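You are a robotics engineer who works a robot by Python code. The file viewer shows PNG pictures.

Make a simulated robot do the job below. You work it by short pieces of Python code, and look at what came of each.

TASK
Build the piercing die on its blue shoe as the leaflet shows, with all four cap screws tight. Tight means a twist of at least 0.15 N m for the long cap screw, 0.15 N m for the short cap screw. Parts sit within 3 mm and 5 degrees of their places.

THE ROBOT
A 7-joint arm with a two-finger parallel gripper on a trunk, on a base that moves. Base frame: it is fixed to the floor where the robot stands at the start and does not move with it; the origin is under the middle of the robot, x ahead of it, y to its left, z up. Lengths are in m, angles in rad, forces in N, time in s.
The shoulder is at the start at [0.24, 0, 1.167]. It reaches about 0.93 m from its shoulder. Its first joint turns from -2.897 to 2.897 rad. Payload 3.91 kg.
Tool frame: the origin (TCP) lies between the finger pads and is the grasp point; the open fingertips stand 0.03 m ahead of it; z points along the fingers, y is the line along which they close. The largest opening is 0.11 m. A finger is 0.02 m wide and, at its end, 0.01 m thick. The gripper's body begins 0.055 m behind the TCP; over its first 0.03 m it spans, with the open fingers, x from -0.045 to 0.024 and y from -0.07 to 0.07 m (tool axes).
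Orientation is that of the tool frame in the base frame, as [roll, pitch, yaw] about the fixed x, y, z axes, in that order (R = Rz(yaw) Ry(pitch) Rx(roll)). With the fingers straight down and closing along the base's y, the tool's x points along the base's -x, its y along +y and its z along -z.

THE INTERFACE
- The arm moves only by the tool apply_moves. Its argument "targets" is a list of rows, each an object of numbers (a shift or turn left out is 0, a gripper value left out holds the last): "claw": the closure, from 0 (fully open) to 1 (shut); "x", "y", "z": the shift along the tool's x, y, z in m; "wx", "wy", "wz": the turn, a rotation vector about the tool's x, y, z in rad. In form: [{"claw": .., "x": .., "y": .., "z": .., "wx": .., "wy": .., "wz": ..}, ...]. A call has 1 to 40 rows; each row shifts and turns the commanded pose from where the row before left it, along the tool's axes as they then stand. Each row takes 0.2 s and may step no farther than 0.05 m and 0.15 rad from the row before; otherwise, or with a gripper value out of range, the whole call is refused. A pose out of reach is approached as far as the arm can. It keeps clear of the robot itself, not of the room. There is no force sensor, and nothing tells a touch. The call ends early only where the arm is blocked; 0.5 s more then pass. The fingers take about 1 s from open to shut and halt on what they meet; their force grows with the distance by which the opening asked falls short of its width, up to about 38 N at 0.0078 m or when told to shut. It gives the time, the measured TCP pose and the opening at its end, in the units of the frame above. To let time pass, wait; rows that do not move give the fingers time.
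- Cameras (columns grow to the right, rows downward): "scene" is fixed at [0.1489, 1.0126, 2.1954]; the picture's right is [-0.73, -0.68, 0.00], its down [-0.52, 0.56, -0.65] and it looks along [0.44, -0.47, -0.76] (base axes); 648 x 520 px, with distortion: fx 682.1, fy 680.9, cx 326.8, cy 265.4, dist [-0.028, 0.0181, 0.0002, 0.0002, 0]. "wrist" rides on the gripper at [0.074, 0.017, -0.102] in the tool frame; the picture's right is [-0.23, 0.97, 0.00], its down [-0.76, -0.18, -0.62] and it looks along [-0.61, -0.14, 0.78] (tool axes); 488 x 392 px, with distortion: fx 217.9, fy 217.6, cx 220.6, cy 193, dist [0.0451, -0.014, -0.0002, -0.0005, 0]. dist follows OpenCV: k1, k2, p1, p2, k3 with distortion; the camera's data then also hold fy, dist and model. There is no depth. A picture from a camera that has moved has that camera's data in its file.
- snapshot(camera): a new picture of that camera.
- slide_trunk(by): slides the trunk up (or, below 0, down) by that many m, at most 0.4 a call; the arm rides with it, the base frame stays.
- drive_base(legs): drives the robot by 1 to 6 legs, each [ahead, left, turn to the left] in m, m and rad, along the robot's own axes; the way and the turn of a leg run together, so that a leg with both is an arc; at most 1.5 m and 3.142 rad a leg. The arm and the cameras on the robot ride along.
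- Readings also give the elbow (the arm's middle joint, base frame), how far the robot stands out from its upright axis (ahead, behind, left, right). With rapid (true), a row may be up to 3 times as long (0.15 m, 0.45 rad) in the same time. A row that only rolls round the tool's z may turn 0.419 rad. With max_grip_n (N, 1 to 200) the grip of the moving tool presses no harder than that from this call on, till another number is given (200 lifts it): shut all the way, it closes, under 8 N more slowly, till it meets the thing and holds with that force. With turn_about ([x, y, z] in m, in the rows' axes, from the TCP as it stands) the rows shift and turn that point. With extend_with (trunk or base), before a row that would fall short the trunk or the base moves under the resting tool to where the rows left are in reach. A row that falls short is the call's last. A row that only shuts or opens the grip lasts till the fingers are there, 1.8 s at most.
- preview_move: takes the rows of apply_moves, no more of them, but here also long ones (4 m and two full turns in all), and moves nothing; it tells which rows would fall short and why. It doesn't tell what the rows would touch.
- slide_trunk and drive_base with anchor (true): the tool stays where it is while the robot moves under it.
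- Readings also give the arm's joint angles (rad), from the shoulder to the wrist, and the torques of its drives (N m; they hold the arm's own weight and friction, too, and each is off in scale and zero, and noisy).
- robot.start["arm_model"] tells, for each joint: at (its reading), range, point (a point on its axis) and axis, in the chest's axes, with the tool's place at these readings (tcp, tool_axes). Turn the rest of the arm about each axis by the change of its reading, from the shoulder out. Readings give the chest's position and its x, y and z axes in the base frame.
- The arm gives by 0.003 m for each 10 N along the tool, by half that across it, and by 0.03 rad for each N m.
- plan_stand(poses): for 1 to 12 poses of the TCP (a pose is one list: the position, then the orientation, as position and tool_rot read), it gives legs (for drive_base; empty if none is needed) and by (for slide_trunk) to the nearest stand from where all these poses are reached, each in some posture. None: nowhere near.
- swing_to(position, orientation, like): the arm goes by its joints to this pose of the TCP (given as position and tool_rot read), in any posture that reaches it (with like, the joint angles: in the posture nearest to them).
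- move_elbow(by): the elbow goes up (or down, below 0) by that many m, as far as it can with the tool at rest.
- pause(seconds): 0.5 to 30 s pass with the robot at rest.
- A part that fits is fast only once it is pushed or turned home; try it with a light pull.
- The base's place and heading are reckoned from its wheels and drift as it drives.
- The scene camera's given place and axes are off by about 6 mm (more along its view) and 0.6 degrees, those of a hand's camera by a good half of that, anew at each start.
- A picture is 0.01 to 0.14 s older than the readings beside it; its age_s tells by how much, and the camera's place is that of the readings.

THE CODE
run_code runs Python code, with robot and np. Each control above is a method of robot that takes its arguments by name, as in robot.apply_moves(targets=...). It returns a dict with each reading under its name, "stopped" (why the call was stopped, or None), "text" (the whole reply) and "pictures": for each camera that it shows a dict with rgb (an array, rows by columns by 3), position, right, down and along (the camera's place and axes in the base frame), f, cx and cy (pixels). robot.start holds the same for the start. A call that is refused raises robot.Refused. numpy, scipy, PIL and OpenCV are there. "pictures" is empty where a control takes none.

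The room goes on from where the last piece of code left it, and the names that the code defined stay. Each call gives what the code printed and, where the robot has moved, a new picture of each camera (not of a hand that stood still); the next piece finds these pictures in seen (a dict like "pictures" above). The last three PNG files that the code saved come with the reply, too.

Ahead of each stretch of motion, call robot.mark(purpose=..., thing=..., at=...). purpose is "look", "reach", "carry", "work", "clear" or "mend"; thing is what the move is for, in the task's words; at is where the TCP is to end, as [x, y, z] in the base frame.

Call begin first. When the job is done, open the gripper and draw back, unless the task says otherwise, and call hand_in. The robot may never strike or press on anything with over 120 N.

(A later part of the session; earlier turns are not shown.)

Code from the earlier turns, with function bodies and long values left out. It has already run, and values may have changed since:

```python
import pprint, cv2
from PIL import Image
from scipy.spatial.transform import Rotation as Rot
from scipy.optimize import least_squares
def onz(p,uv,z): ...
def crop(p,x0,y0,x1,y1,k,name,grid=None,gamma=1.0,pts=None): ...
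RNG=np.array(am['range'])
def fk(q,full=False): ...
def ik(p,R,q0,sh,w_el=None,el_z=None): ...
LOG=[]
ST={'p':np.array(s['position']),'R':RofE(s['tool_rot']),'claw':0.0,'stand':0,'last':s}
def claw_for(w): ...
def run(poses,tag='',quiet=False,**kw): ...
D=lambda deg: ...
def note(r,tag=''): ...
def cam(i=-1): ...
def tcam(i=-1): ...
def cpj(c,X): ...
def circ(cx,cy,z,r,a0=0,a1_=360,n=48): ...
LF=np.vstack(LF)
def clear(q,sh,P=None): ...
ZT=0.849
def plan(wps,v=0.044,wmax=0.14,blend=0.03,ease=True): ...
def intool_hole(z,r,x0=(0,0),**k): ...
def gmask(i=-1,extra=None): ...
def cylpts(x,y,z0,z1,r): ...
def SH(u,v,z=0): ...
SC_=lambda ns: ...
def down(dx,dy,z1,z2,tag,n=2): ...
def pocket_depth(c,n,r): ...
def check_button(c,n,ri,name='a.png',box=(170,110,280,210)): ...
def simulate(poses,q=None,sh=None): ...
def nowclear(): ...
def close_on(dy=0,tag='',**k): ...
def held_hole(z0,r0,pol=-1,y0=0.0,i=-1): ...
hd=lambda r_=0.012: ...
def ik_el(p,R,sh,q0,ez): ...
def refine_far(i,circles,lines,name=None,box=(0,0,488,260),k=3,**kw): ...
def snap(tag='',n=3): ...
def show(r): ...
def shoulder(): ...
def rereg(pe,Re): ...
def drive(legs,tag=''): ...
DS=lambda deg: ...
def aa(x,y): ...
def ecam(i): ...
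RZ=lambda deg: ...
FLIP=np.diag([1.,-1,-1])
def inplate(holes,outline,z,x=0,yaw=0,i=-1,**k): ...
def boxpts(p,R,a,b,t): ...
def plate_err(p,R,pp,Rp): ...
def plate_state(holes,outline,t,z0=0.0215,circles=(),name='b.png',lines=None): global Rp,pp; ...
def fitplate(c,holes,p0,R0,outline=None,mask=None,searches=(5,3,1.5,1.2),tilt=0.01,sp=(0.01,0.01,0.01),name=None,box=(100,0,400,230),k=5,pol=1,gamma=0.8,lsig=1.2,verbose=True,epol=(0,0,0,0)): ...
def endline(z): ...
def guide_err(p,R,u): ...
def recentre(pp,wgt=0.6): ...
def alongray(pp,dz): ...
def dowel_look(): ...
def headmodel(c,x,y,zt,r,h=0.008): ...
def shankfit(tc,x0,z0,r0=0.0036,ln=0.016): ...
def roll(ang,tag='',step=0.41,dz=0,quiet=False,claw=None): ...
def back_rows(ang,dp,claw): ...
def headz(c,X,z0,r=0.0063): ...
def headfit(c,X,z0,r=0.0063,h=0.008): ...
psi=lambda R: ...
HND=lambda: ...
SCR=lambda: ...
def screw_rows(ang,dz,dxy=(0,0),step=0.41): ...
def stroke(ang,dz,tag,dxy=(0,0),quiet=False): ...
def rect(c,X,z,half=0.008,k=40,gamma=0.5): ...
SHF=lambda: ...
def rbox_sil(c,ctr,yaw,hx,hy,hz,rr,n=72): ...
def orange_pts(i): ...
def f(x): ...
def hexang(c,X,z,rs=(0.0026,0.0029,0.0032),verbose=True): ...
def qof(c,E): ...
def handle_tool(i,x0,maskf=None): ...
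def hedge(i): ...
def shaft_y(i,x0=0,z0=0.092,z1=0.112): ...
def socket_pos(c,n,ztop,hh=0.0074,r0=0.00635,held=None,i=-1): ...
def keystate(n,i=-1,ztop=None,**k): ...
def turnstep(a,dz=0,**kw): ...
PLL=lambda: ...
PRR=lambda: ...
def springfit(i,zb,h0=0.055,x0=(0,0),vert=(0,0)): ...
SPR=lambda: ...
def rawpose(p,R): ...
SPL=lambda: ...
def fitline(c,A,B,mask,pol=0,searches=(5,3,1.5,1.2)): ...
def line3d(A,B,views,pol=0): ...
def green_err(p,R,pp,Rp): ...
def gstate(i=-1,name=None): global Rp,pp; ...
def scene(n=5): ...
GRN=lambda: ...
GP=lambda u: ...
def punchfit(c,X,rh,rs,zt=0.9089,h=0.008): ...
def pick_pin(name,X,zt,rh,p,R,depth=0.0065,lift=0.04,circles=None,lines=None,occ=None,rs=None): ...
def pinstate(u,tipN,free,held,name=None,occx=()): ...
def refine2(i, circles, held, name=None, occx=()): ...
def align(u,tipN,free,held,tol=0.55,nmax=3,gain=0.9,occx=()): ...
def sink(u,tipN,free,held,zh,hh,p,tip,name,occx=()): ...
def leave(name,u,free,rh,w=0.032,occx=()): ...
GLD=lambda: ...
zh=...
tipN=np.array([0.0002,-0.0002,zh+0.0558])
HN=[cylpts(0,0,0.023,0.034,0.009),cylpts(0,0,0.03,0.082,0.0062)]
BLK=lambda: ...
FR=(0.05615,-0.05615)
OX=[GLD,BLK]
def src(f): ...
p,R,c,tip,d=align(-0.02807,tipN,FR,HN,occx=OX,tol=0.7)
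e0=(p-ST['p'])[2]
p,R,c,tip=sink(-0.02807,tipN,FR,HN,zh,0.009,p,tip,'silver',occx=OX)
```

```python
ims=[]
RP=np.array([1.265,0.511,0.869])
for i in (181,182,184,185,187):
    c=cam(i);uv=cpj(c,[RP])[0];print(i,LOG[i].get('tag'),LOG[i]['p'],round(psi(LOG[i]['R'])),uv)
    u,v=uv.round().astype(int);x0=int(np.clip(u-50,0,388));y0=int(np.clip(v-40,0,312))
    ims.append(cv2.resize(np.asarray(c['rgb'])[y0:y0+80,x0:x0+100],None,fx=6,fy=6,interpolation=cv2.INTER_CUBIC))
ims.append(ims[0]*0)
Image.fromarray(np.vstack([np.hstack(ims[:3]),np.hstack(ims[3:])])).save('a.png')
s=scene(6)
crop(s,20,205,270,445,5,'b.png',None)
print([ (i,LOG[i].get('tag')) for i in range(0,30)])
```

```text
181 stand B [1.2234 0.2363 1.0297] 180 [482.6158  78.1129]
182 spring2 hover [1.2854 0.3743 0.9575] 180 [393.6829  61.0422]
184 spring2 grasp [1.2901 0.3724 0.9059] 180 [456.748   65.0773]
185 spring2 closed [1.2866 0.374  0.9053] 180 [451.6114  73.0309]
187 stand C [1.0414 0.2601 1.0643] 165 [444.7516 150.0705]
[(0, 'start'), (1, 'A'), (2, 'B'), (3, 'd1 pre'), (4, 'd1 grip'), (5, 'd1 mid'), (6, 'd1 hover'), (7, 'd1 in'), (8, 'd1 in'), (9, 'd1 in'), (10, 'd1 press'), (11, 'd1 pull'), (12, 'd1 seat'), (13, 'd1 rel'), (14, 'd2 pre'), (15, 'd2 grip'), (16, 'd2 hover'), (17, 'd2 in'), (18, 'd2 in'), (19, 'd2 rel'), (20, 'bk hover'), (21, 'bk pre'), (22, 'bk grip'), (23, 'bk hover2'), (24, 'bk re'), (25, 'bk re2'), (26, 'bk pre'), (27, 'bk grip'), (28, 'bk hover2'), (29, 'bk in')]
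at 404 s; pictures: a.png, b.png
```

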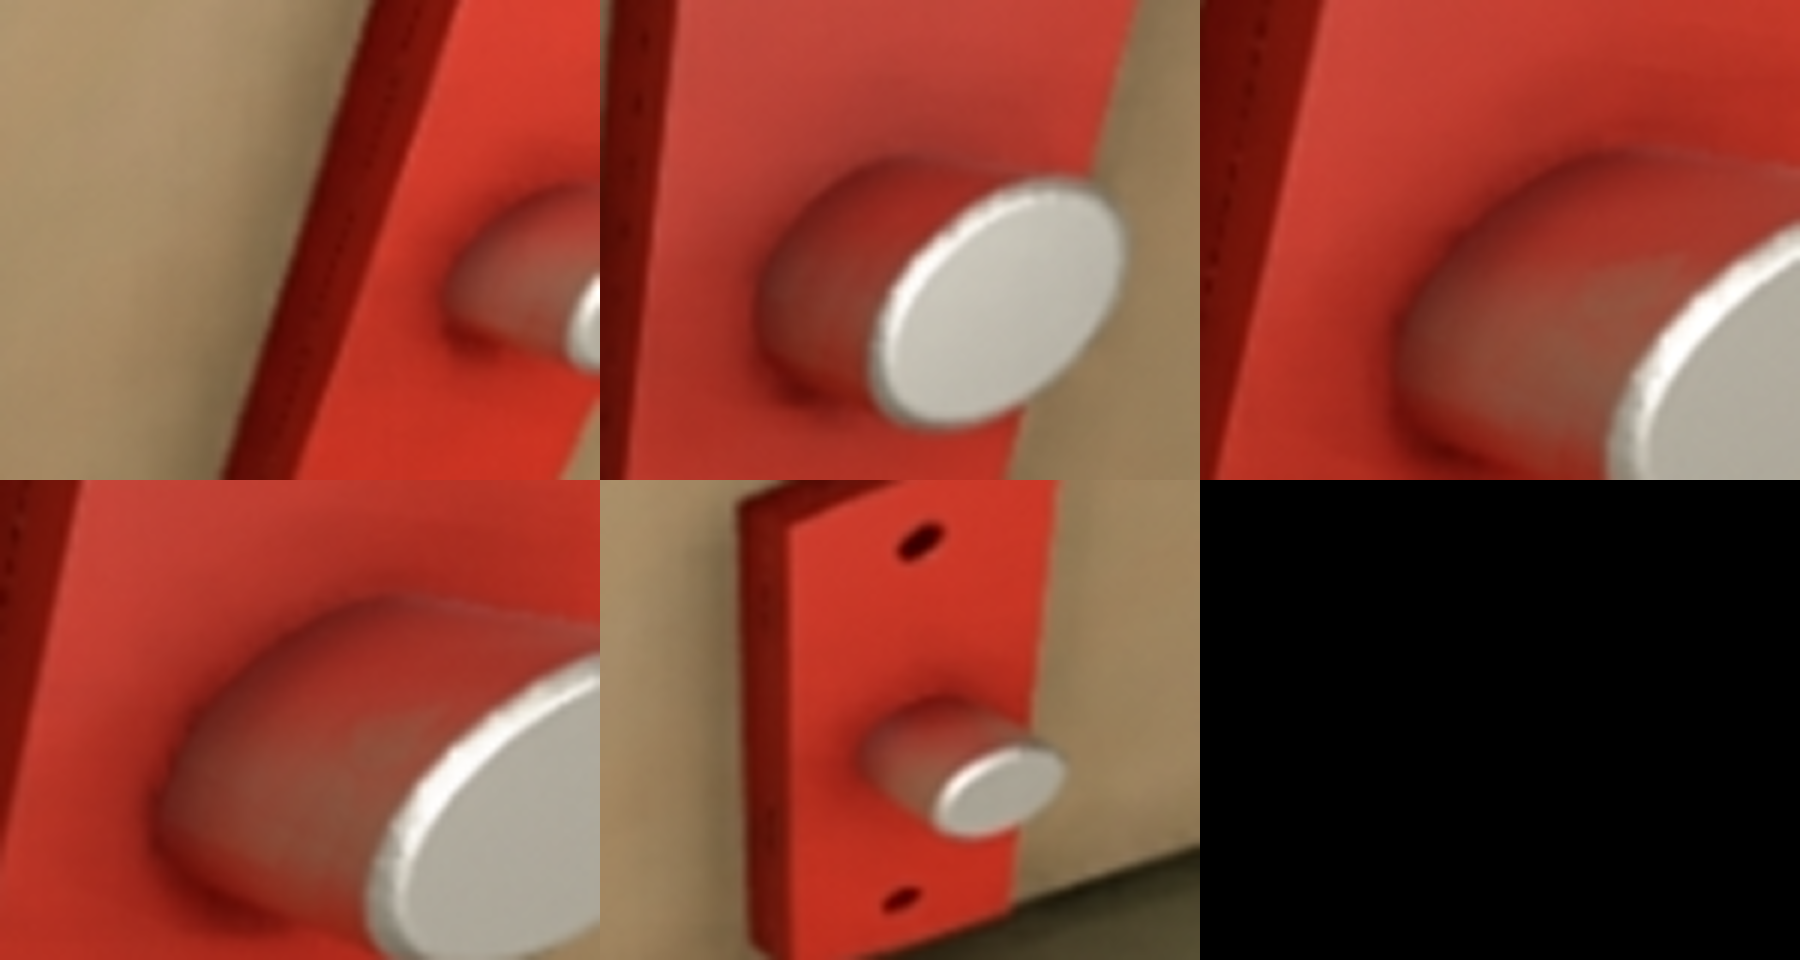

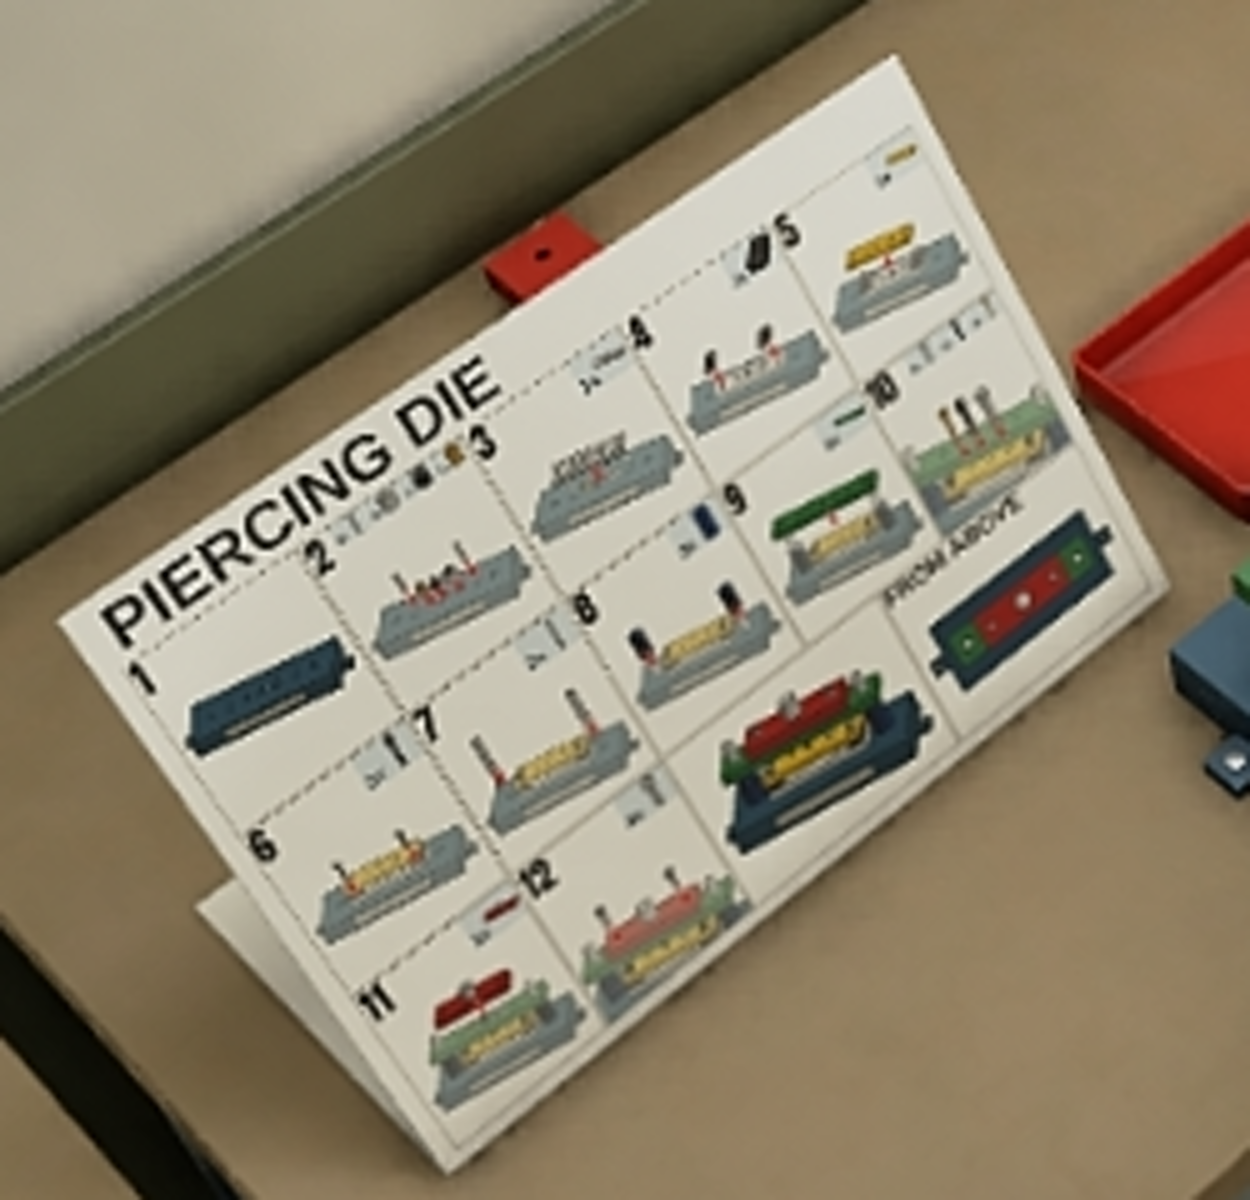

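```python
for i in range(178,192): print(i,LOG[i].get('tag'),'pe' in LOG[i],LOG[i]['p'],LOG[i].get('pe'))
crop(cam(187),380,90,488,220,8,'a.png',10)
crop(cam(182),320,0,488,190,6,'b.png',10)
print(ST['last']['robot x, y, heading'],shoulder(),ST['W'],ST['last'].keys())
print(ST['last']['text'])
```

```text
178 spring1 left True [0.8384 0.2312 1.0299] [0.8394 0.2303 1.0297]
179 to back False [1.0437 0.2999 1.0297] None
180 elbow False [1.0434 0.3003 1.0298] None
181 stand B False [1.2234 0.2363 1.0297] None
182 spring2 hover False [1.2854 0.3743 0.9575] None
183 elbow False [1.2859 0.3738 0.9578] None
184 spring2 grasp False [1.2901 0.3724 0.9059] None
185 spring2 closed False [1.2866 0.374  0.9053] None
186 spring2 lifted False [1.1359 0.2619 1.0639] None
187 stand C True [1.0414 0.2601 1.0643] [1.0379 0.265  1.0655]
188 spring2 hover pL True [0.8384 0.4269 1.0475] [0.8416 0.4267 1.0488]
189 spring2 near True [0.8383 0.4261 1.0401] [0.8412 0.4253 1.0402]
190 spring2 adj True [0.8359 0.426  1.0401] [0.8398 0.4256 1.0389]
191 spring2 on True [0.8353 0.4263 1.0293] [0.8387 0.4262 1.0282]
[0.3525, 0.0994, -0.021] [0.5873 0.1002 1.1693] (array([[ 0.9999, -0.0141,  0.    ],
       [ 0.0141,  0.9999,  0.    ],
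       [ 0.    ,  0.    ,  1.    ]]), array([-0.0027, -0.0021,  0.    ])) dict_keys(['stopped', 'text', 'clock', 'position', 'tool_rot', 'gripper_width', 'joint angles', 'joint torques', 'elbow', "joints allow a turn about the tool's z of", 'trunk travel left (down, up)', 'robot x, y, heading', 'stands out', 'chest position', 'chest axes', 'pictures'])
clock: 404.2
position: [0.8473, 0.2908, 1.0278]
tool_rot: [-3.138, 0.007, 1.562]
gripper_width: 0.0364
joint angles: [-1.873, 1.623, 1.384, 2.398, -1.749, -1.66, 1.026]
joint torques: [0.15, 7.91, -4.59, -2.31, 0.24, -0.16, 0.2]
elbow: [0.522, 0.4499, 1.1957]
joints allow a turn about the tool's z of: [1.92, -3.142]
trunk travel left (down, up): [-0.685, -0.003]
robot x, y, heading: [0.3525, 0.0994, -0.021]
stands out: [0.547, 0.34, 0.422, 0.34]
chest position: [0.4914, 0.0954, 1.1693]
chest axes: [[0.9999, -0.0149, -0.0001], [0.0149, 0.9999, -0.0001], [0.0001, 0.0001, 1.0]]
at 404 s; pictures: a.png, b.png
```

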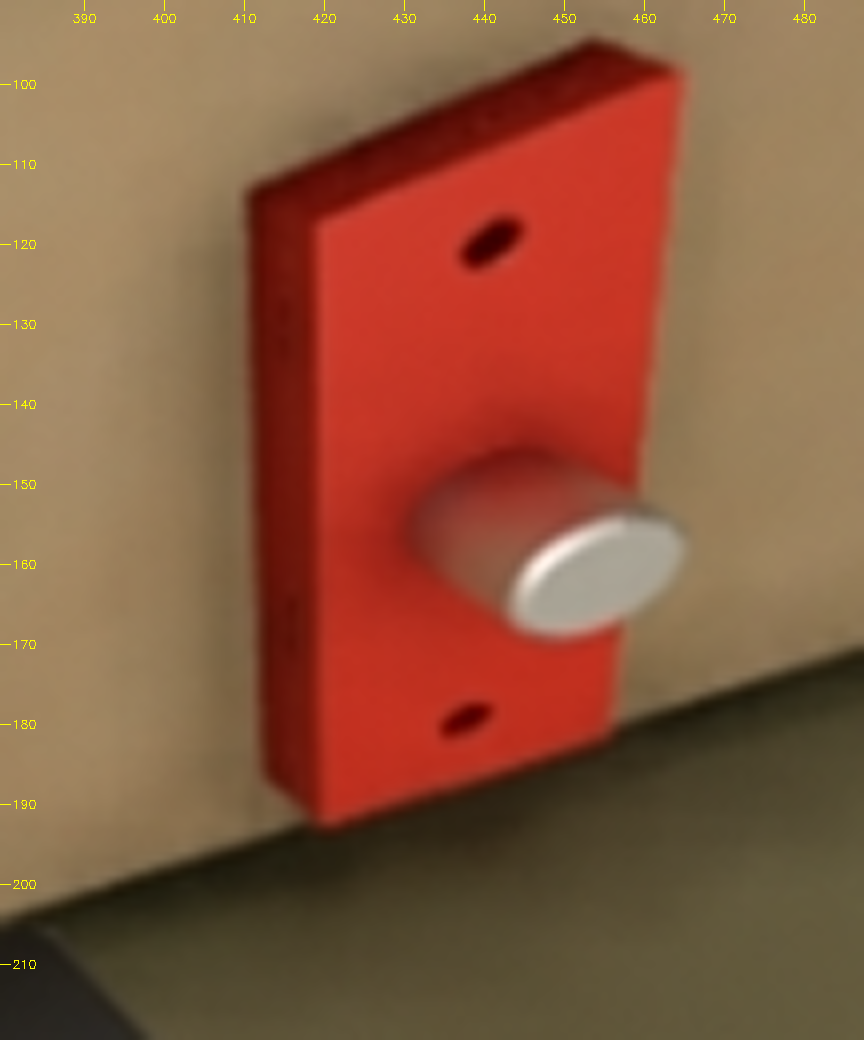

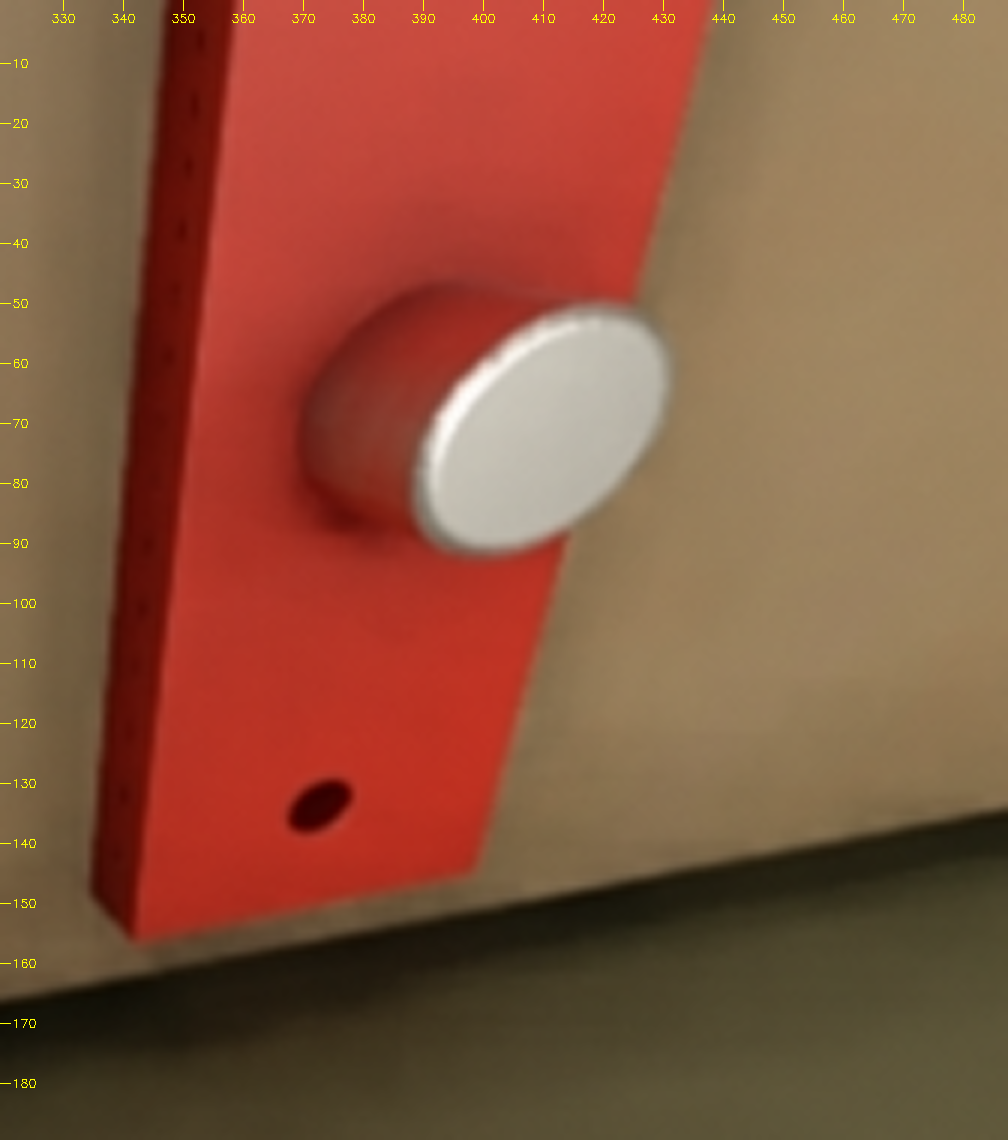

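```python
def redmodel(y,vis=None):
    cx,cy,yaw,a,b,zt,zs,rs,hx,rh=y[:10]
    ca,sa=np.cos(yaw),np.sin(yaw);W=lambda u,v,z:np.array([cx+ca*u-sa*v,cy+sa*u+ca*v,z])
    return W
obs={187:dict(top=[((-1,-1),(418.8,117.5)),((-1,1),(464.7,98.3)),((1,-1),(419.3,193.3)),((1,1),(455.5,182))],bot=[((-1,-1),(410.2,113)),((-1,1),(453.8,94.2)),((1,-1),(412.3,187))],h=[(-1,(440.8,119.8)),(1,(437.7,179.4))],s=(453.8,161.5)),
     182:dict(top=[((1,-1),(341.8,156.5)),((1,1),(398.5,145))],bot=[((1,-1),(334.6,148.5))],h=[(1,(372.7,133.7))],s=(410.3,71))}
def f(y):
    W=redmodel(y);r=[]
    for i,o in obs.items():
        c=ecam(i) if i==187 else cam(i);off=np.zeros(3) if i==187 else np.array([y[10],y[11],0])
        P=[(W(s[0]*y[3],s[1]*y[4],y[5]),uv) for s,uv in o['top']]+[(W(s[0]*y[3],s[1]*y[4],ZT),uv) for s,uv in o['bot']]+[(W(s*y[8],0,y[5]),uv) for s,uv in o['h']]+[(W(0,0,y[6]),o['s'])]
        for X,uv in P: r+=list(cpj(c,[X+off])[0]-uv)
    return np.r_[r,(y[7]-0.0125)*1e3,(y[9]-0.004)*1e3,y[10]/0.005,y[11]/0.005]
so=least_squares(f,[1.265,0.511,0,0.075,0.025,0.869,0.90,0.0125,0.05615,0.004,0,0],x_scale=1e-3);print(so.x.round(4),so.fun.round(1));RED0=so.x
print(onz(s,(128.2,255.5),so.x[5]))
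print(LF.shape,LF.min(0),LF.max(0))
```

```text
[ 1.2656  0.5138  0.0238  0.0753  0.025   0.8667  0.8941  0.0125  0.0571  0.004   0.0008 -0.0064] [ 0.2 -0.1  0.2 -0.2  0.  -0.2 -0.3 -0.4  0.1 -0.  -0.1  0.  -0.  -0.1 -0.1  0.1 -0.4  0.4  0.1  0.5  0.   0.3  0.3 -0.2  0.1  0.1  0.1 -0.1 -0.2 -0.   0.
  0.   0.2 -1.3]
[1.3213 0.5122 0.8667]
(1293, 3) [0.94  0.424 0.85 ] [1.118 0.847 1.112]
at 404 s; pictures: none, as the robot has not moved
```

```python
print(LOG[182].keys())
for i in range(178,189): print(i,LOG[i].get('q'))
q0=np.array(LOG[184]['q']) if 'q' in LOG[184] else np.array([-1.2,1.3,1.2,1.0,-1.5,-1.6,0])
PG=np.array([1.2656,0.5138,0.8667-0.012+0.031])
for sh in [(0.66,0.16),(0.68,0.16),(0.68,0.2),(0.66,0.24),(0.70,0.16),(0.70,0.2),(0.70,0.25),(0.72,0.2),(0.64,0.3),(0.62,0.33),(0.60,0.4)]:
    for ez in (1.2,1.25,1.3,1.35):
        sh3=np.array([*sh,1.169]);q=ik_el(PG,D(181.4),sh3,q0,ez);T,pts,_=fk(q,True);ch=sh3-[0.1,0,0]
        print(sh,ez,'err %.4f'%np.linalg.norm(T[:3,3]+ch-PG),q.round(2),(pts[3]+ch).round(3),clear(q,sh3).round(3))
```

```text
dict_keys(['pic', 'p', 'R', 'w', 'q', 'tag', 'stand', 'cp', 'cR', 'p_raw', 'R_raw'])
178 [-1.401  1.735  1.433  2.337 -1.785 -1.553  0.616]
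179 [-1.04   1.803  1.637  1.566 -1.801 -1.511 -0.511]
180 [-0.951  2.128  2.014  1.567 -2.171 -1.204 -0.372]
181 [-0.953  2.122  2.009  1.56  -2.175 -1.21  -0.368]
182 [-0.913  1.765  1.948  1.035 -1.939 -1.36  -0.054]
183 [-0.716  2.     2.546  1.035 -2.541 -1.122  0.141]
184 [-0.766  1.861  2.396  1.004 -2.334 -1.117  0.065]
185 [-0.771  1.861  2.395  1.009 -2.33  -1.115  0.066]
186 [-1.306  1.871  1.538  1.852 -1.869 -1.52  -0.291]
187 [-1.304  1.869  1.538  1.85  -1.871 -1.52  -0.29 ]
188 [-1.963  1.644  1.381  2.093 -1.735 -1.7    1.415]
(0.66, 0.16) 1.2 err 0.0001 [-0.7   1.73  2.57  0.64 -2.52 -1.19  0.32] [0.947 0.378 1.197] [0.149 0.102 0.006 0.117 0.127 0.065]
(0.66, 0.16) 1.25 err 0.0008 [-0.71  1.75  2.57  0.69 -2.52 -1.16  0.3 ] [0.944 0.381 1.204] [0.155 0.108 0.008 0.113 0.126 0.063]
(0.66, 0.16) 1.3 err 0.0016 [-0.72  1.76  2.57  0.72 -2.51 -1.13  0.29] [0.942 0.383 1.209] [0.16  0.112 0.009 0.111 0.124 0.061]
(0.66, 0.16) 1.35 err 0.0022 [-0.73  1.78  2.57  0.75 -2.51 -1.11  0.28] [0.939 0.385 1.214] [0.165 0.116 0.01  0.108 0.124 0.06 ]
(0.68, 0.16) 1.2 err 0.0000 [-0.86  1.72  2.26  0.82 -2.18 -1.21  0.18] [0.935 0.414 1.2  ] [0.159 0.108 0.001 0.117 0.127 0.065]
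(0.68, 0.16) 1.25 err 0.0004 [-0.77  1.81  2.57  0.83 -2.51 -1.1   0.28] [0.95  0.394 1.225] [0.164 0.112 0.018 0.115 0.126 0.064]
(0.68, 0.16) 1.3 err 0.0010 [-0.77  1.82  2.57  0.86 -2.5  -1.08  0.27] [0.948 0.395 1.229] [0.168 0.116 0.018 0.113 0.125 0.063]
(0.68, 0.16) 1.35 err 0.0016 [-0.78  1.83  2.57  0.88 -2.5  -1.06  0.26] [0.946 0.396 1.233] [0.172 0.12  0.019 0.111 0.125 0.061]
(0.68, 0.2) 1.2 err 0.0000 [-0.91  1.71  2.11  0.98 -2.   -1.22  0.02] [0.924 0.465 1.2  ] [ 0.169  0.118 -0.002  0.117  0.127  0.065]
(0.68, 0.2) 1.25 err 0.0000 [-0.75  1.87  2.57  0.98 -2.5  -1.05  0.18] [0.951 0.427 1.247] [0.177 0.124 0.026 0.117 0.127 0.065]
(0.68, 0.2) 1.3 err 0.0006 [-0.76  1.88  2.57  1.   -2.49 -1.03  0.17] [0.949 0.428 1.249] [0.181 0.127 0.026 0.114 0.126 0.063]
(0.68, 0.2) 1.35 err 0.0012 [-0.76  1.88  2.57  1.01 -2.49 -1.01  0.16] [0.948 0.429 1.252] [0.184 0.13  0.027 0.112 0.125 0.062]
(0.66, 0.24) 1.2 err 0.0000 [-0.84  1.71  2.11  0.97 -2.01 -1.22 -0.04] [0.922 0.488 1.2  ] [ 0.17   0.12  -0.003  0.117  0.127  0.065]
(0.66, 0.24) 1.25 err 0.0000 [-0.68  1.87  2.57  0.98 -2.5  -1.05  0.11] [0.945 0.448 1.246] [0.181 0.127 0.025 0.117 0.127 0.065]
(0.66, 0.24) 1.3 err 0.0006 [-0.69  1.88  2.57  0.99 -2.49 -1.03  0.1 ] [0.944 0.449 1.249] [0.184 0.13  0.025 0.114 0.126 0.063]
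(0.66, 0.24) 1.35 err 0.0012 [-0.69  1.88  2.57  1.01 -2.49 -1.01  0.1 ] [0.943 0.45  1.252] [0.187 0.133 0.025 0.112 0.125 0.062]
(0.7, 0.16) 1.2 err 0.0000 [-0.97  1.71  2.12  0.96 -2.02 -1.22  0.1 ] [0.929 0.438 1.2  ] [ 0.165  0.113 -0.002  0.117  0.127  0.065]
(0.7, 0.16) 1.25 err 0.0001 [-0.81  1.86  2.57  0.96 -2.5  -1.05  0.25] [0.956 0.404 1.244] [0.172 0.119 0.026 0.117 0.127 0.065]
(0.7, 0.16) 1.3 err 0.0007 [-0.82  1.87  2.57  0.98 -2.49 -1.04  0.24] [0.955 0.405 1.247] [0.175 0.122 0.027 0.114 0.126 0.063]
(0.7, 0.16) 1.35 err 0.0012 [-0.82  1.88  2.57  1.   -2.49 -1.02  0.24] [0.953 0.405 1.249] [0.178 0.125 0.027 0.112 0.125 0.062]
(0.7, 0.2) 1.2 err 0.0000 [-0.99  1.7   2.03  1.09 -1.92 -1.23 -0.03] [0.922 0.484 1.2  ] [ 0.171  0.12  -0.004  0.117  0.127  0.065]
(0.7, 0.2) 1.25 err 0.0000 [-0.86  1.87  2.42  1.09 -2.32 -1.05  0.09] [0.947 0.452 1.25 ] [0.183 0.129 0.025 0.117 0.127 0.065]
(0.7, 0.2) 1.3 err 0.0004 [-0.8   1.92  2.57  1.11 -2.48 -0.98  0.15] [0.957 0.436 1.265] [0.188 0.133 0.033 0.115 0.126 0.064]
(0.7, 0.2) 1.35 err 0.0009 [-0.8   1.93  2.57  1.12 -2.48 -0.97  0.15] [0.955 0.436 1.267] [0.19  0.136 0.033 0.114 0.126 0.063]
(0.7, 0.25) 1.2 err 0.0000 [-1.    1.7   1.98  1.23 -1.84 -1.24 -0.18] [0.921 0.534 1.2  ] [ 0.172  0.12  -0.005  0.117  0.127  0.065]
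(0.7, 0.25) 1.25 err 0.0000 [-0.89  1.86  2.28  1.23 -2.15 -1.06 -0.1 ] [0.941 0.507 1.25 ] [0.186 0.133 0.022 0.117 0.127 0.065]
(0.7, 0.25) 1.3 err 0.0002 [-0.76  1.98  2.57  1.23 -2.47 -0.93  0.04] [0.962 0.472 1.284] [0.199 0.144 0.041 0.116 0.127 0.064]
(0.7, 0.25) 1.35 err 0.0007 [-0.76  1.98  2.57  1.24 -2.46 -0.92  0.03] [0.961 0.472 1.285] [0.201 0.146 0.041 0.114 0.126 0.064]
(0.72, 0.2) 1.2 err 0.0000 [-1.07  1.7   1.99  1.2  -1.85 -1.24 -0.08] [0.921 0.499 1.2  ] [ 0.173  0.121 -0.005  0.117  0.127  0.065]
(0.72, 0.2) 1.25 err 0.0000 [-0.96  1.86  2.3   1.2  -2.18 -1.06  0.01] [0.943 0.473 1.25 ] [0.185 0.131 0.023 0.117 0.127 0.065]
(0.72, 0.2) 1.3 err 0.0002 [-0.84  1.96  2.57  1.2  -2.47 -0.94  0.13] [0.964 0.443 1.279] [0.194 0.139 0.04  0.116 0.127 0.064]
(0.72, 0.2) 1.35 err 0.0007 [-0.84  1.97  2.57  1.22 -2.47 -0.93  0.13] [0.963 0.443 1.281] [0.196 0.141 0.04  0.114 0.126 0.063]
(0.64, 0.3) 1.2 err 0.0000 [-0.76  1.71  2.09  1.   -1.99 -1.22 -0.15] [0.921 0.526 1.2  ] [ 0.169  0.121 -0.003  0.117  0.127  0.065]
(0.64, 0.3) 1.25 err 0.0000 [-0.6   1.88  2.57  1.   -2.49 -1.04  0.01] [0.942 0.482 1.25 ] [0.185 0.132 0.026 0.117 0.127 0.065]
(0.64, 0.3) 1.3 err 0.0006 [-0.6   1.89  2.57  1.02 -2.49 -1.02  0.  ] [0.941 0.483 1.252] [0.188 0.135 0.026 0.115 0.126 0.064]
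(0.64, 0.3) 1.35 err 0.0011 [-0.6   1.89  2.57  1.03 -2.48 -1.   -0.  ] [0.94  0.483 1.255] [0.19  0.137 0.026 0.112 0.125 0.062]
(0.62, 0.33) 1.2 err 0.0000 [-0.66  1.71  2.14  0.93 -2.05 -1.22 -0.16] [0.921 0.528 1.2  ] [ 0.168  0.121 -0.002  0.117  0.127  0.065]
(0.62, 0.33) 1.25 err 0.0001 [-0.53  1.85  2.57  0.93 -2.5  -1.07 -0.02] [0.936 0.491 1.24 ] [0.181 0.13  0.021 0.116 0.127 0.064]
(0.62, 0.33) 1.3 err 0.0007 [-0.53  1.86  2.57  0.95 -2.5  -1.05 -0.03] [0.935 0.493 1.243] [0.184 0.133 0.021 0.114 0.126 0.063]
(0.62, 0.33) 1.35 err 0.0013 [-0.54  1.87  2.57  0.97 -2.49 -1.03 -0.04] [0.933 0.494 1.246] [0.188 0.136 0.022 0.111 0.125 0.062]
(0.6, 0.4) 1.2 err 0.0000 [-0.54  1.71  2.17  0.89 -2.09 -1.21 -0.24] [0.924 0.559 1.2  ] [ 0.163  0.118 -0.001  0.117  0.127  0.065]
(0.6, 0.4) 1.25 err 0.0002 [-0.41  1.84  2.57  0.9  -2.5  -1.08 -0.12] [0.933 0.524 1.235] [0.179 0.129 0.019 0.116 0.127 0.064]
(0.6, 0.4) 1.3 err 0.0008 [-0.42  1.85  2.57  0.92 -2.5  -1.06 -0.13] [0.932 0.526 1.239] [0.183 0.132 0.02  0.113 0.125 0.063]
(0.6, 0.4) 1.35 err 0.0014 [-0.42  1.86  2.57  0.94 -2.49 -1.04 -0.14] [0.931 0.527 1.242] [0.186 0.135 0.02  0.111 0.124 0.061]
at 404 s; pictures: none, as the robot has not moved
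```

```python
def lin(p0,p1,R,n): return [(p0+(p1-p0)*k/n,R,None) for k in range(1,n+1)]
shB=np.array([0.68,0.09,1.169])
def shof(i):
    T=fk(np.array(LOG[i]['q']),True)[0];return LOG[i]['p']-T[:3,3]+[0.1,0,0]
def elb(q,sh): return fk(np.array(q),True)[1][3]+sh-[0.1,0,0]
print(shof(181),shof(184))
for a,b in ((181,182),(183,184),(185,186)):
    simulate(lin(LOG[a]['p'],LOG[b]['p'],LOG[b]['R'],8),q=np.array(LOG[a]['q']),sh=shof(a));print('   real',LOG[b]['q'],elb(LOG[b]['q'],shof(b)).round(3),'from',elb(LOG[a]['q'],shof(a)).round(3))
RG=D(181.4);shC=shoulder();shD=np.array([0.72,0.25,1.169]);dv=shD-shC;dv[2]=0
P1=np.array([1.10,0.25,0.985])
ps=plan([(np.array([0.90,0.29,1.045]),D(115),claw_for(0.075)),(np.array([1.0,0.27,1.03]),D(150),None),(P1,RG,None)])
q1=simulate(ps);print(len(ps))
for ez in (1.3,1.33,1.36):
    q2=ik_el(P1,RG,shC,q1,ez);print('ez',ez,q2.round(2),elb(q2,shC).round(3),np.min([clear(q2,shC+dv*t) for t in np.linspace(0,1,11)],axis=0).round(3))
    q3=simulate(lin(P1+dv,PG+[0,0,0.05],RG,6),q=q2,sh=shD)
    q4=simulate(lin(PG+[0,0,0.05],PG,RG,4),q=q3,sh=shD)
```

```text
[0.6849 0.0953 1.1683] [0.6888 0.0953 1.1693]
sim q [-0.87  1.84  2.11  1.02 -2.11 -1.29 -0.  ] elbow [0.936 0.344 1.247] min clear [0.195 0.15  0.075 0.148 0.138 0.082] err 0.0
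   real [-0.913  1.765  1.948  1.035 -1.939 -1.36  -0.054] [0.93  0.358 1.227] from [0.893 0.333 1.344]
sim q [-0.69  1.91  2.57  0.99 -2.51 -1.07  0.14] elbow [0.968 0.305 1.26 ] min clear [0.202 0.156 0.08  0.146 0.162 0.095] err 0.0
   real [-0.766  1.861  2.396  1.004 -2.334 -1.117  0.065] [0.959 0.322 1.248] from [0.956 0.304 1.293]
sim q [-1.28  2.16  1.77  1.85 -2.12 -1.25 -0.16] elbow [0.806 0.375 1.365] min clear [0.219 0.171 0.076 0.117 0.087 0.045] err 0.0
   real [-1.306  1.871  1.538  1.852 -1.869 -1.52  -0.291] [0.811 0.419 1.277] from [0.956 0.324 1.248]
sim q [-1.12  1.7   1.64  1.67 -1.69 -1.49 -0.57] elbow [0.775 0.406 1.214] min clear [0.303 0.255 0.134 0.131 0.091 0.115] err 0.0
13
ez 1.3 [-1.06  1.97  1.91  1.67 -1.96 -1.22 -0.5 ] [0.78  0.377 1.3  ] [0.238 0.189 0.073 0.086 0.05  0.012]
sim q [-1.06  1.82  1.98  1.35 -1.92 -1.24 -0.2 ] elbow [0.92  0.542 1.245] min clear [0.198 0.146 0.04  0.104 0.112 0.042] err 0.0
sim q [-1.04  1.75  2.03  1.33 -1.88 -1.18 -0.21] elbow [0.928 0.542 1.218] min clear [0.176 0.123 0.004 0.116 0.127 0.065] err 0.0
ez 1.33 [-1.02  2.08  2.03  1.67 -2.08 -1.12 -0.44] [0.784 0.358 1.33 ] [0.257 0.208 0.082 0.086 0.05  0.012]
sim q [-1.02  1.9   2.1   1.35 -2.05 -1.16 -0.16] elbow [0.927 0.529 1.268] min clear [0.208 0.155 0.051 0.104 0.112 0.042] err 0.0
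sim q [-1.    1.82  2.15  1.33 -2.   -1.1  -0.17] elbow [0.937 0.531 1.24 ] min clear [0.183 0.13  0.016 0.116 0.127 0.065] err 0.0
ez 1.36 [-0.96  2.16  2.15  1.67 -2.2  -1.04 -0.38] [0.79  0.336 1.355] [0.269 0.225 0.089 0.086 0.05  0.012]
sim q [-0.97  1.97  2.22  1.35 -2.17 -1.1  -0.12] elbow [0.935 0.515 1.288] min clear [0.218 0.164 0.06  0.104 0.112 0.042] err 0.0
sim q [-0.95  1.89  2.26  1.33 -2.12 -1.03 -0.13] elbow [0.946 0.518 1.26 ] min clear [0.19  0.136 0.026 0.116 0.127 0.065] err 0.0
at 404 s; pictures: none, as the robot has not moved
```

```python
shD=np.array([0.70,0.33,1.169]);dv=shD-shC;dv[2]=0
P1=PG+[0,0,0.064]-dv;print(P1,dv)
ps=plan([(np.array([0.89,0.295,1.04]),D(110),claw_for(0.075)),(np.array([1.02,0.285,1.0]),D(155),None),(P1,RG,None)])
q1=simulate(ps);print(len(ps))
for ez in (1.3,1.33,1.36,1.4):
    q2=ik_el(P1,RG,shC,q1,ez);path=[shC+np.array([dv[0],0.07,0])*t for t in np.linspace(0,1,8)]+[shC+np.array([dv[0],0.07+(dv[1]-0.07)*t,0]) for t in np.linspace(0,1,11)]
    print('ez',ez,q2.round(2),elb(q2,shC).round(3),np.min([clear(q2,s_) for s_ in path],axis=0).round(3))
    q4=simulate(lin(PG+[0,0,0.064],PG,RG,4),q=q2,sh=shD)
print(RNG)
for sh in [(0.505,0.12),(0.55,0.12)]:
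    sh3=np.array([*sh,1.169])
    for P,ps_ in [((0.8394,0.3829,1.11),90),((0.8409,0.2706,1.11),90),((0.8394,0.3829,1.0),90),((0.8409,0.2706,1.0),90),((1.014,-0.0927,1.06),90),((0.913,-0.05,0.91),265)]:
        q,e,el=ik(np.array(P),D(ps_),np.array(LOG[178]['q']),sh3);print(sh,P,q.round(2),round(e,4),el.round(3))
```

```text
[1.1529 0.284  0.9497] [0.1127 0.2298 0.    ]
sim q [-1.01  1.61  1.66  1.41 -1.63 -1.49 -0.41] elbow [0.807 0.387 1.182] min clear [0.258 0.213 0.085 0.094 0.062 0.081] err 0.0
13
ez 1.3 [-0.87  2.    2.19  1.41 -2.16 -1.1  -0.28] [0.826 0.338 1.3  ] [0.223 0.171 0.072 0.098 0.075 0.062]
sim q [-0.84  1.9   2.25  1.38 -2.1  -1.02 -0.3 ] elbow [0.953 0.57  1.264] min clear [0.187 0.135 0.029 0.116 0.127 0.065] err 0.0
ez 1.33 [-0.76  2.1   2.41  1.41 -2.38 -0.99 -0.17] [0.837 0.307 1.33 ] [0.241 0.189 0.085 0.098 0.075 0.062]
sim q [-0.73  2.    2.46  1.38 -2.33 -0.91 -0.2 ] elbow [0.967 0.54  1.294] min clear [0.203 0.149 0.044 0.116 0.127 0.065] err 0.0
ez 1.36 [-0.67  2.16  2.57  1.41 -2.54 -0.93 -0.08] [0.845 0.282 1.346] [0.248 0.199 0.091 0.098 0.075 0.061]
sim q [-0.67  2.04  2.57  1.38 -2.45 -0.86 -0.13] elbow [0.974 0.523 1.305] min clear [0.209 0.155 0.05  0.116 0.127 0.065] err 0.0
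ez 1.4 [-0.68  2.16  2.57  1.41 -2.54 -0.93 -0.08] [0.845 0.282 1.346] [0.248 0.199 0.091 0.098 0.075 0.061]
sim q [-0.67  2.04  2.57  1.38 -2.45 -0.86 -0.13] elbow [0.974 0.523 1.305] min clear [0.209 0.155 0.05  0.116 0.127 0.065] err 0.0
[[-2.8623  2.8623]
 [-1.1519  2.1642]
 [-2.5656  2.5656]
 [ 0.0349  2.5656]
 [-2.8623  2.8623]
 [-2.0071  2.0071]
 [-3.002   3.002 ]]
(0.505, 0.12) (0.8394, 0.3829, 1.11) [-1.69  1.74  1.28  2.   -1.85 -1.76  1.21] 0.0 [0.498 0.475 1.239]
(0.505, 0.12) (0.8409, 0.2706, 1.11) [-1.55  1.77  1.25  2.18 -1.92 -1.72  0.88] 0.0 [0.546 0.47  1.251]
(0.505, 0.12) (0.8394, 0.3829, 1.0) [-1.71  1.67  1.53  2.07 -1.68 -1.56  1.2 ] 0.0 [0.491 0.48  1.206]
(0.505, 0.12) (0.8409, 0.2706, 1.0) [-1.56  1.69  1.52  2.26 -1.69 -1.54  0.87] 0.0 [0.544 0.477 1.212]
(0.505, 0.12) (1.014, -0.0927, 1.06) [-0.4   1.78  1.53  1.57 -1.78 -1.61  0.4 ] 0.0 [0.843 0.225 1.244]
(0.505, 0.12) (0.913, -0.05, 0.91) [-0.62  1.32  1.56  2.01 -1.35 -1.69 -2.86] 0.0 [0.809 0.295 1.08 ]
(0.55, 0.12) (0.8394, 0.3829, 1.11) [-1.81  1.71  1.24  2.11 -1.86 -1.78  1.21] 0.0 [0.5   0.473 1.229]
(0.55, 0.12) (0.8409, 0.2706, 1.11) [-1.66  1.74  1.19  2.3  -1.96 -1.74  0.87] 0.0 [0.551 0.474 1.242]
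(0.55, 0.12) (0.8394, 0.3829, 1.0) [-1.84  1.67  1.52  2.19 -1.68 -1.56  1.22] 0.0 [0.49  0.475 1.205]
(0.55, 0.12) (0.8409, 0.2706, 1.0) [-1.68  1.68  1.5   2.39 -1.7  -1.54  0.86] 0.0 [0.546 0.479 1.211]
(0.55, 0.12) (1.014, -0.0927, 1.06) [-0.46  1.8   1.52  1.74 -1.81 -1.58  0.29] 0.0 [0.88  0.243 1.253]
(0.55, 0.12) (0.913, -0.05, 0.91) [-0.54  1.91  1.93  2.15 -1.68 -1.09 -3.  ] 0.0001 [0.861 0.269 1.277]
at 404 s; pictures: none, as the robot has not moved
```

```python
robot.mark(purpose="reach",thing="red plate",at=[1.266,0.514,0.886])
r=run(ps,'to back 2')
ez=r['elbow'][2]
r=robot.move_elbow(by=float(1.345-ez));note(r,'elbow');show(r);nowclear()
```

```text
t 407.3 pos [1.1501 0.2837 0.9523] err [-2.8 -0.3  2.6] rot [-4.8  8.9 -3.7] w 0.0751 stop None view 238
   q [-1.018, 1.625, 1.669, 1.408, -1.648, -1.489, -0.407] tq [-0.54, 13.11, -5.61, -0.92, 0.2, -0.13, 0.23] elbow z 1.1873
t 409.1 pos [1.1502 0.2838 0.9527] err [-2.7 -0.2  3. ] rot [-6.7  3.9 -5.7] w 0.0751 stop None view 239
   q [-0.724, 2.142, 2.485, 1.412, -2.471, -0.965, -0.117] tq [-0.95, 13.11, -2.88, -6.43, 0.2, -0.21, 0.21] elbow z 1.3406
clear now [0.343 0.293 0.115 0.098 0.075 0.091]
at 409 s; pictures: scene, wrist
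```

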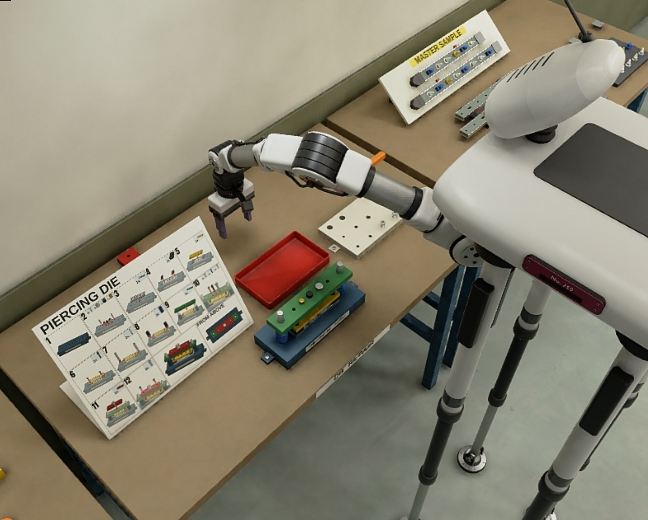

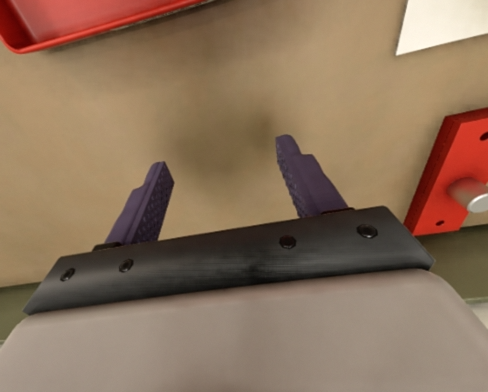

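```python
r=drive([[0.114,0.07,0],[0,0.16,0]],'stand D');nowclear()
```

```text
t 412.2 pos [1.2688 0.5181 0.9523] err [-2.3 -0.7  2.6] rot [-6.7  3.9 -6.1] w 0.0751 stop None view 240
   q [-0.726, 2.14, 2.484, 1.41, -2.47, -0.969, -0.119] tq [-0.23, 13.49, -2.92, -6.39, 0.11, -0.21, 0.24] elbow z 1.339
   base [0.4712, 0.3294, -0.015] dyaw -0.0016 shoulder [0.7051 0.3358 1.1686]
clear now [0.243 0.193 0.091 0.124 0.142 0.077]
at 412 s; pictures: scene, wrist
```

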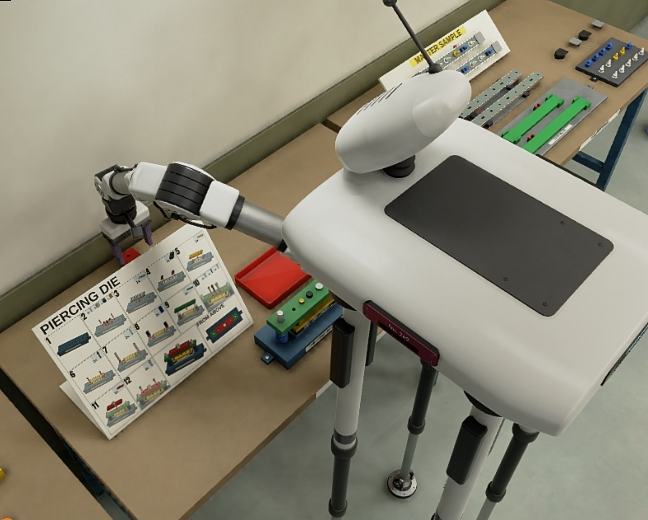

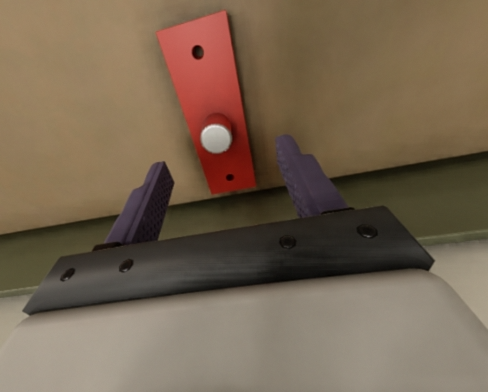

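```python
RED=[(0.05615,0,0.004),(-0.05615,0,0.004)];RO=(0.075,0.025)
tc=tcam();L=LOG[-1]
def shk(pp,Rp,c): return cpj(c,np.vstack([circ(0,0,0,0.014,n=16)[0],circ(0,0,0.029,0.014,n=16)[0]])@Rp.T+pp)
h1=onz(tc,(197.5,52),L['p'][2]-0.8667);h2=onz(tc,(229.7,177.3),L['p'][2]-0.8667);print(h1,h2,np.linalg.norm(h1-h2))
pp=(h1+h2)/2;a=np.arctan2(*(h1-h2)[1::-1]);Rp=RZ(a)@FLIP
for it in range(2):
    pp,Rp=fitplate(tc,RED,pp,Rp,RO,gmask(-1,[shk(pp,Rp,tc)]),name='a.png',box=(130,0,300,210),k=5,lsig=0.4,tilt=0.005)
print(pp,Rot.from_matrix(Rp@FLIP).as_rotvec()*1e3,'world',L['p']+L['R']@pp,psi(L['R']@Rp))
```

```text
[ 0.0606 -0.0031  0.0856] [-0.0525 -0.0032  0.0856] 0.11315091531000064
plate p [ 0.0043 -0.0033  0.0864] drot(mrad) [-4.3 22.2  2.3] sd [0.07 0.06 0.45 6.82 5.71 0.9 ] inl 182 / 184 dia [8.75 8.4 ] outline [-0.96  0.08]
plate p [ 0.0043 -0.0033  0.0865] drot(mrad) [-3.2  1.4  0.1] sd [0.06 0.05 0.33 5.78 3.85 0.79] inl 184 / 184 dia [8.76 8.4 ] outline [-0.95  0.11]
[ 0.0043 -0.0033  0.0865] [ -7.5616 -23.5347  -2.4739] world [1.2642 0.5141 0.8659] 181.1036465308659
at 412 s; pictures: a.png
```

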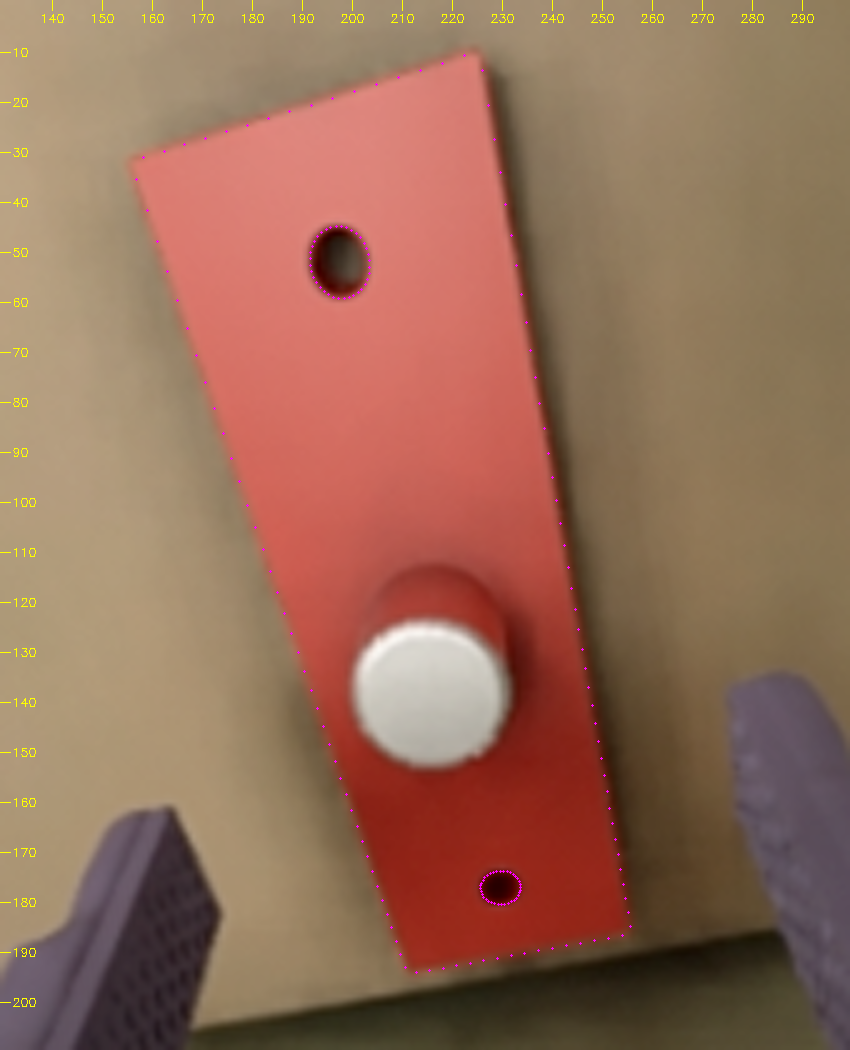

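```python
RO=(0.0741,0.0251)
Rv=L['R'].T@RZ(np.radians(181.1))
pp,Rp=fitplate(tc,RED,pp,Rv,RO,gmask(-1,[shk(pp,Rp,tc)]),lsig=0.4,tilt=0.002)
Pw=L['p']+L['R']@pp;print(Pw,psi(L['R']@Rp))
d=(Pw+[0,0,0.018]-L['p']);print(d)
p0=ST['p'].copy();Rn=RZ(np.radians(psi(L['R']@Rp)-psi(L['R'])))@ST['R']
r=run([(p0+[d[0],d[1],d[2]*0.55],Rn,None),(p0+[d[0],d[1],d[2]*0.9],Rn,None),(p0+d+[0,0,0.0005],Rn,None)],'red grasp');nowclear()
tc=tcam();L=LOG[-1]
pp,Rp=fitplate(tc,RED,L['R'].T@(Pw-L['p']),L['R'].T@RZ(np.radians(181.1)),RO,gmask(-1,[shk(L['R'].T@(Pw-L['p']),Rp,tc)]),lsig=0.4,tilt=0.003,name='a.png',box=(100,0,330,240),k=4)
print(pp,Rot.from_matrix(Rp@FLIP).as_rotvec()*1e3)
```

```text
plate p [ 0.0043 -0.0033  0.0863] drot(mrad) [  0.4 -17.1 -36.2] sd [0.07 0.06 0.45 2.04 5.64 0.91] inl 182 / 184 dia [8.41 8.75] outline [-0.08 -0.02]
[1.2642 0.5141 0.866 ] 1.0883275706769826
[-0.0046 -0.0039 -0.0683]
t 413.2 pos [1.2639 0.5138 0.8886] err [-2.6 -1.   6.7] rot [-4.5  4.2 -3.5] w 0.0751 stop None view 241
   q [-0.81, 1.957, 2.332, 1.417, -2.189, -0.963, -0.216] tq [-0.26, 13.88, -3.68, -4.94, 0.07, -0.12, 0.23] elbow z 1.2842
clear now [0.197 0.144 0.038 0.115 0.126 0.064]
plate p [-0.0008 -0.0005  0.0217] drot(mrad) [ -1.3  -3.4 -34.7] sd [0.35 0.37 2.08 3.26 4.05 1.  ] inl 113 / 117 dia [8.   8.84] outline [-0.18  0.07]
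[-0.0008 -0.0005  0.0217] [ -11.66      5.2    3085.7007]
at 413 s; pictures: scene, wrist, a.png
```

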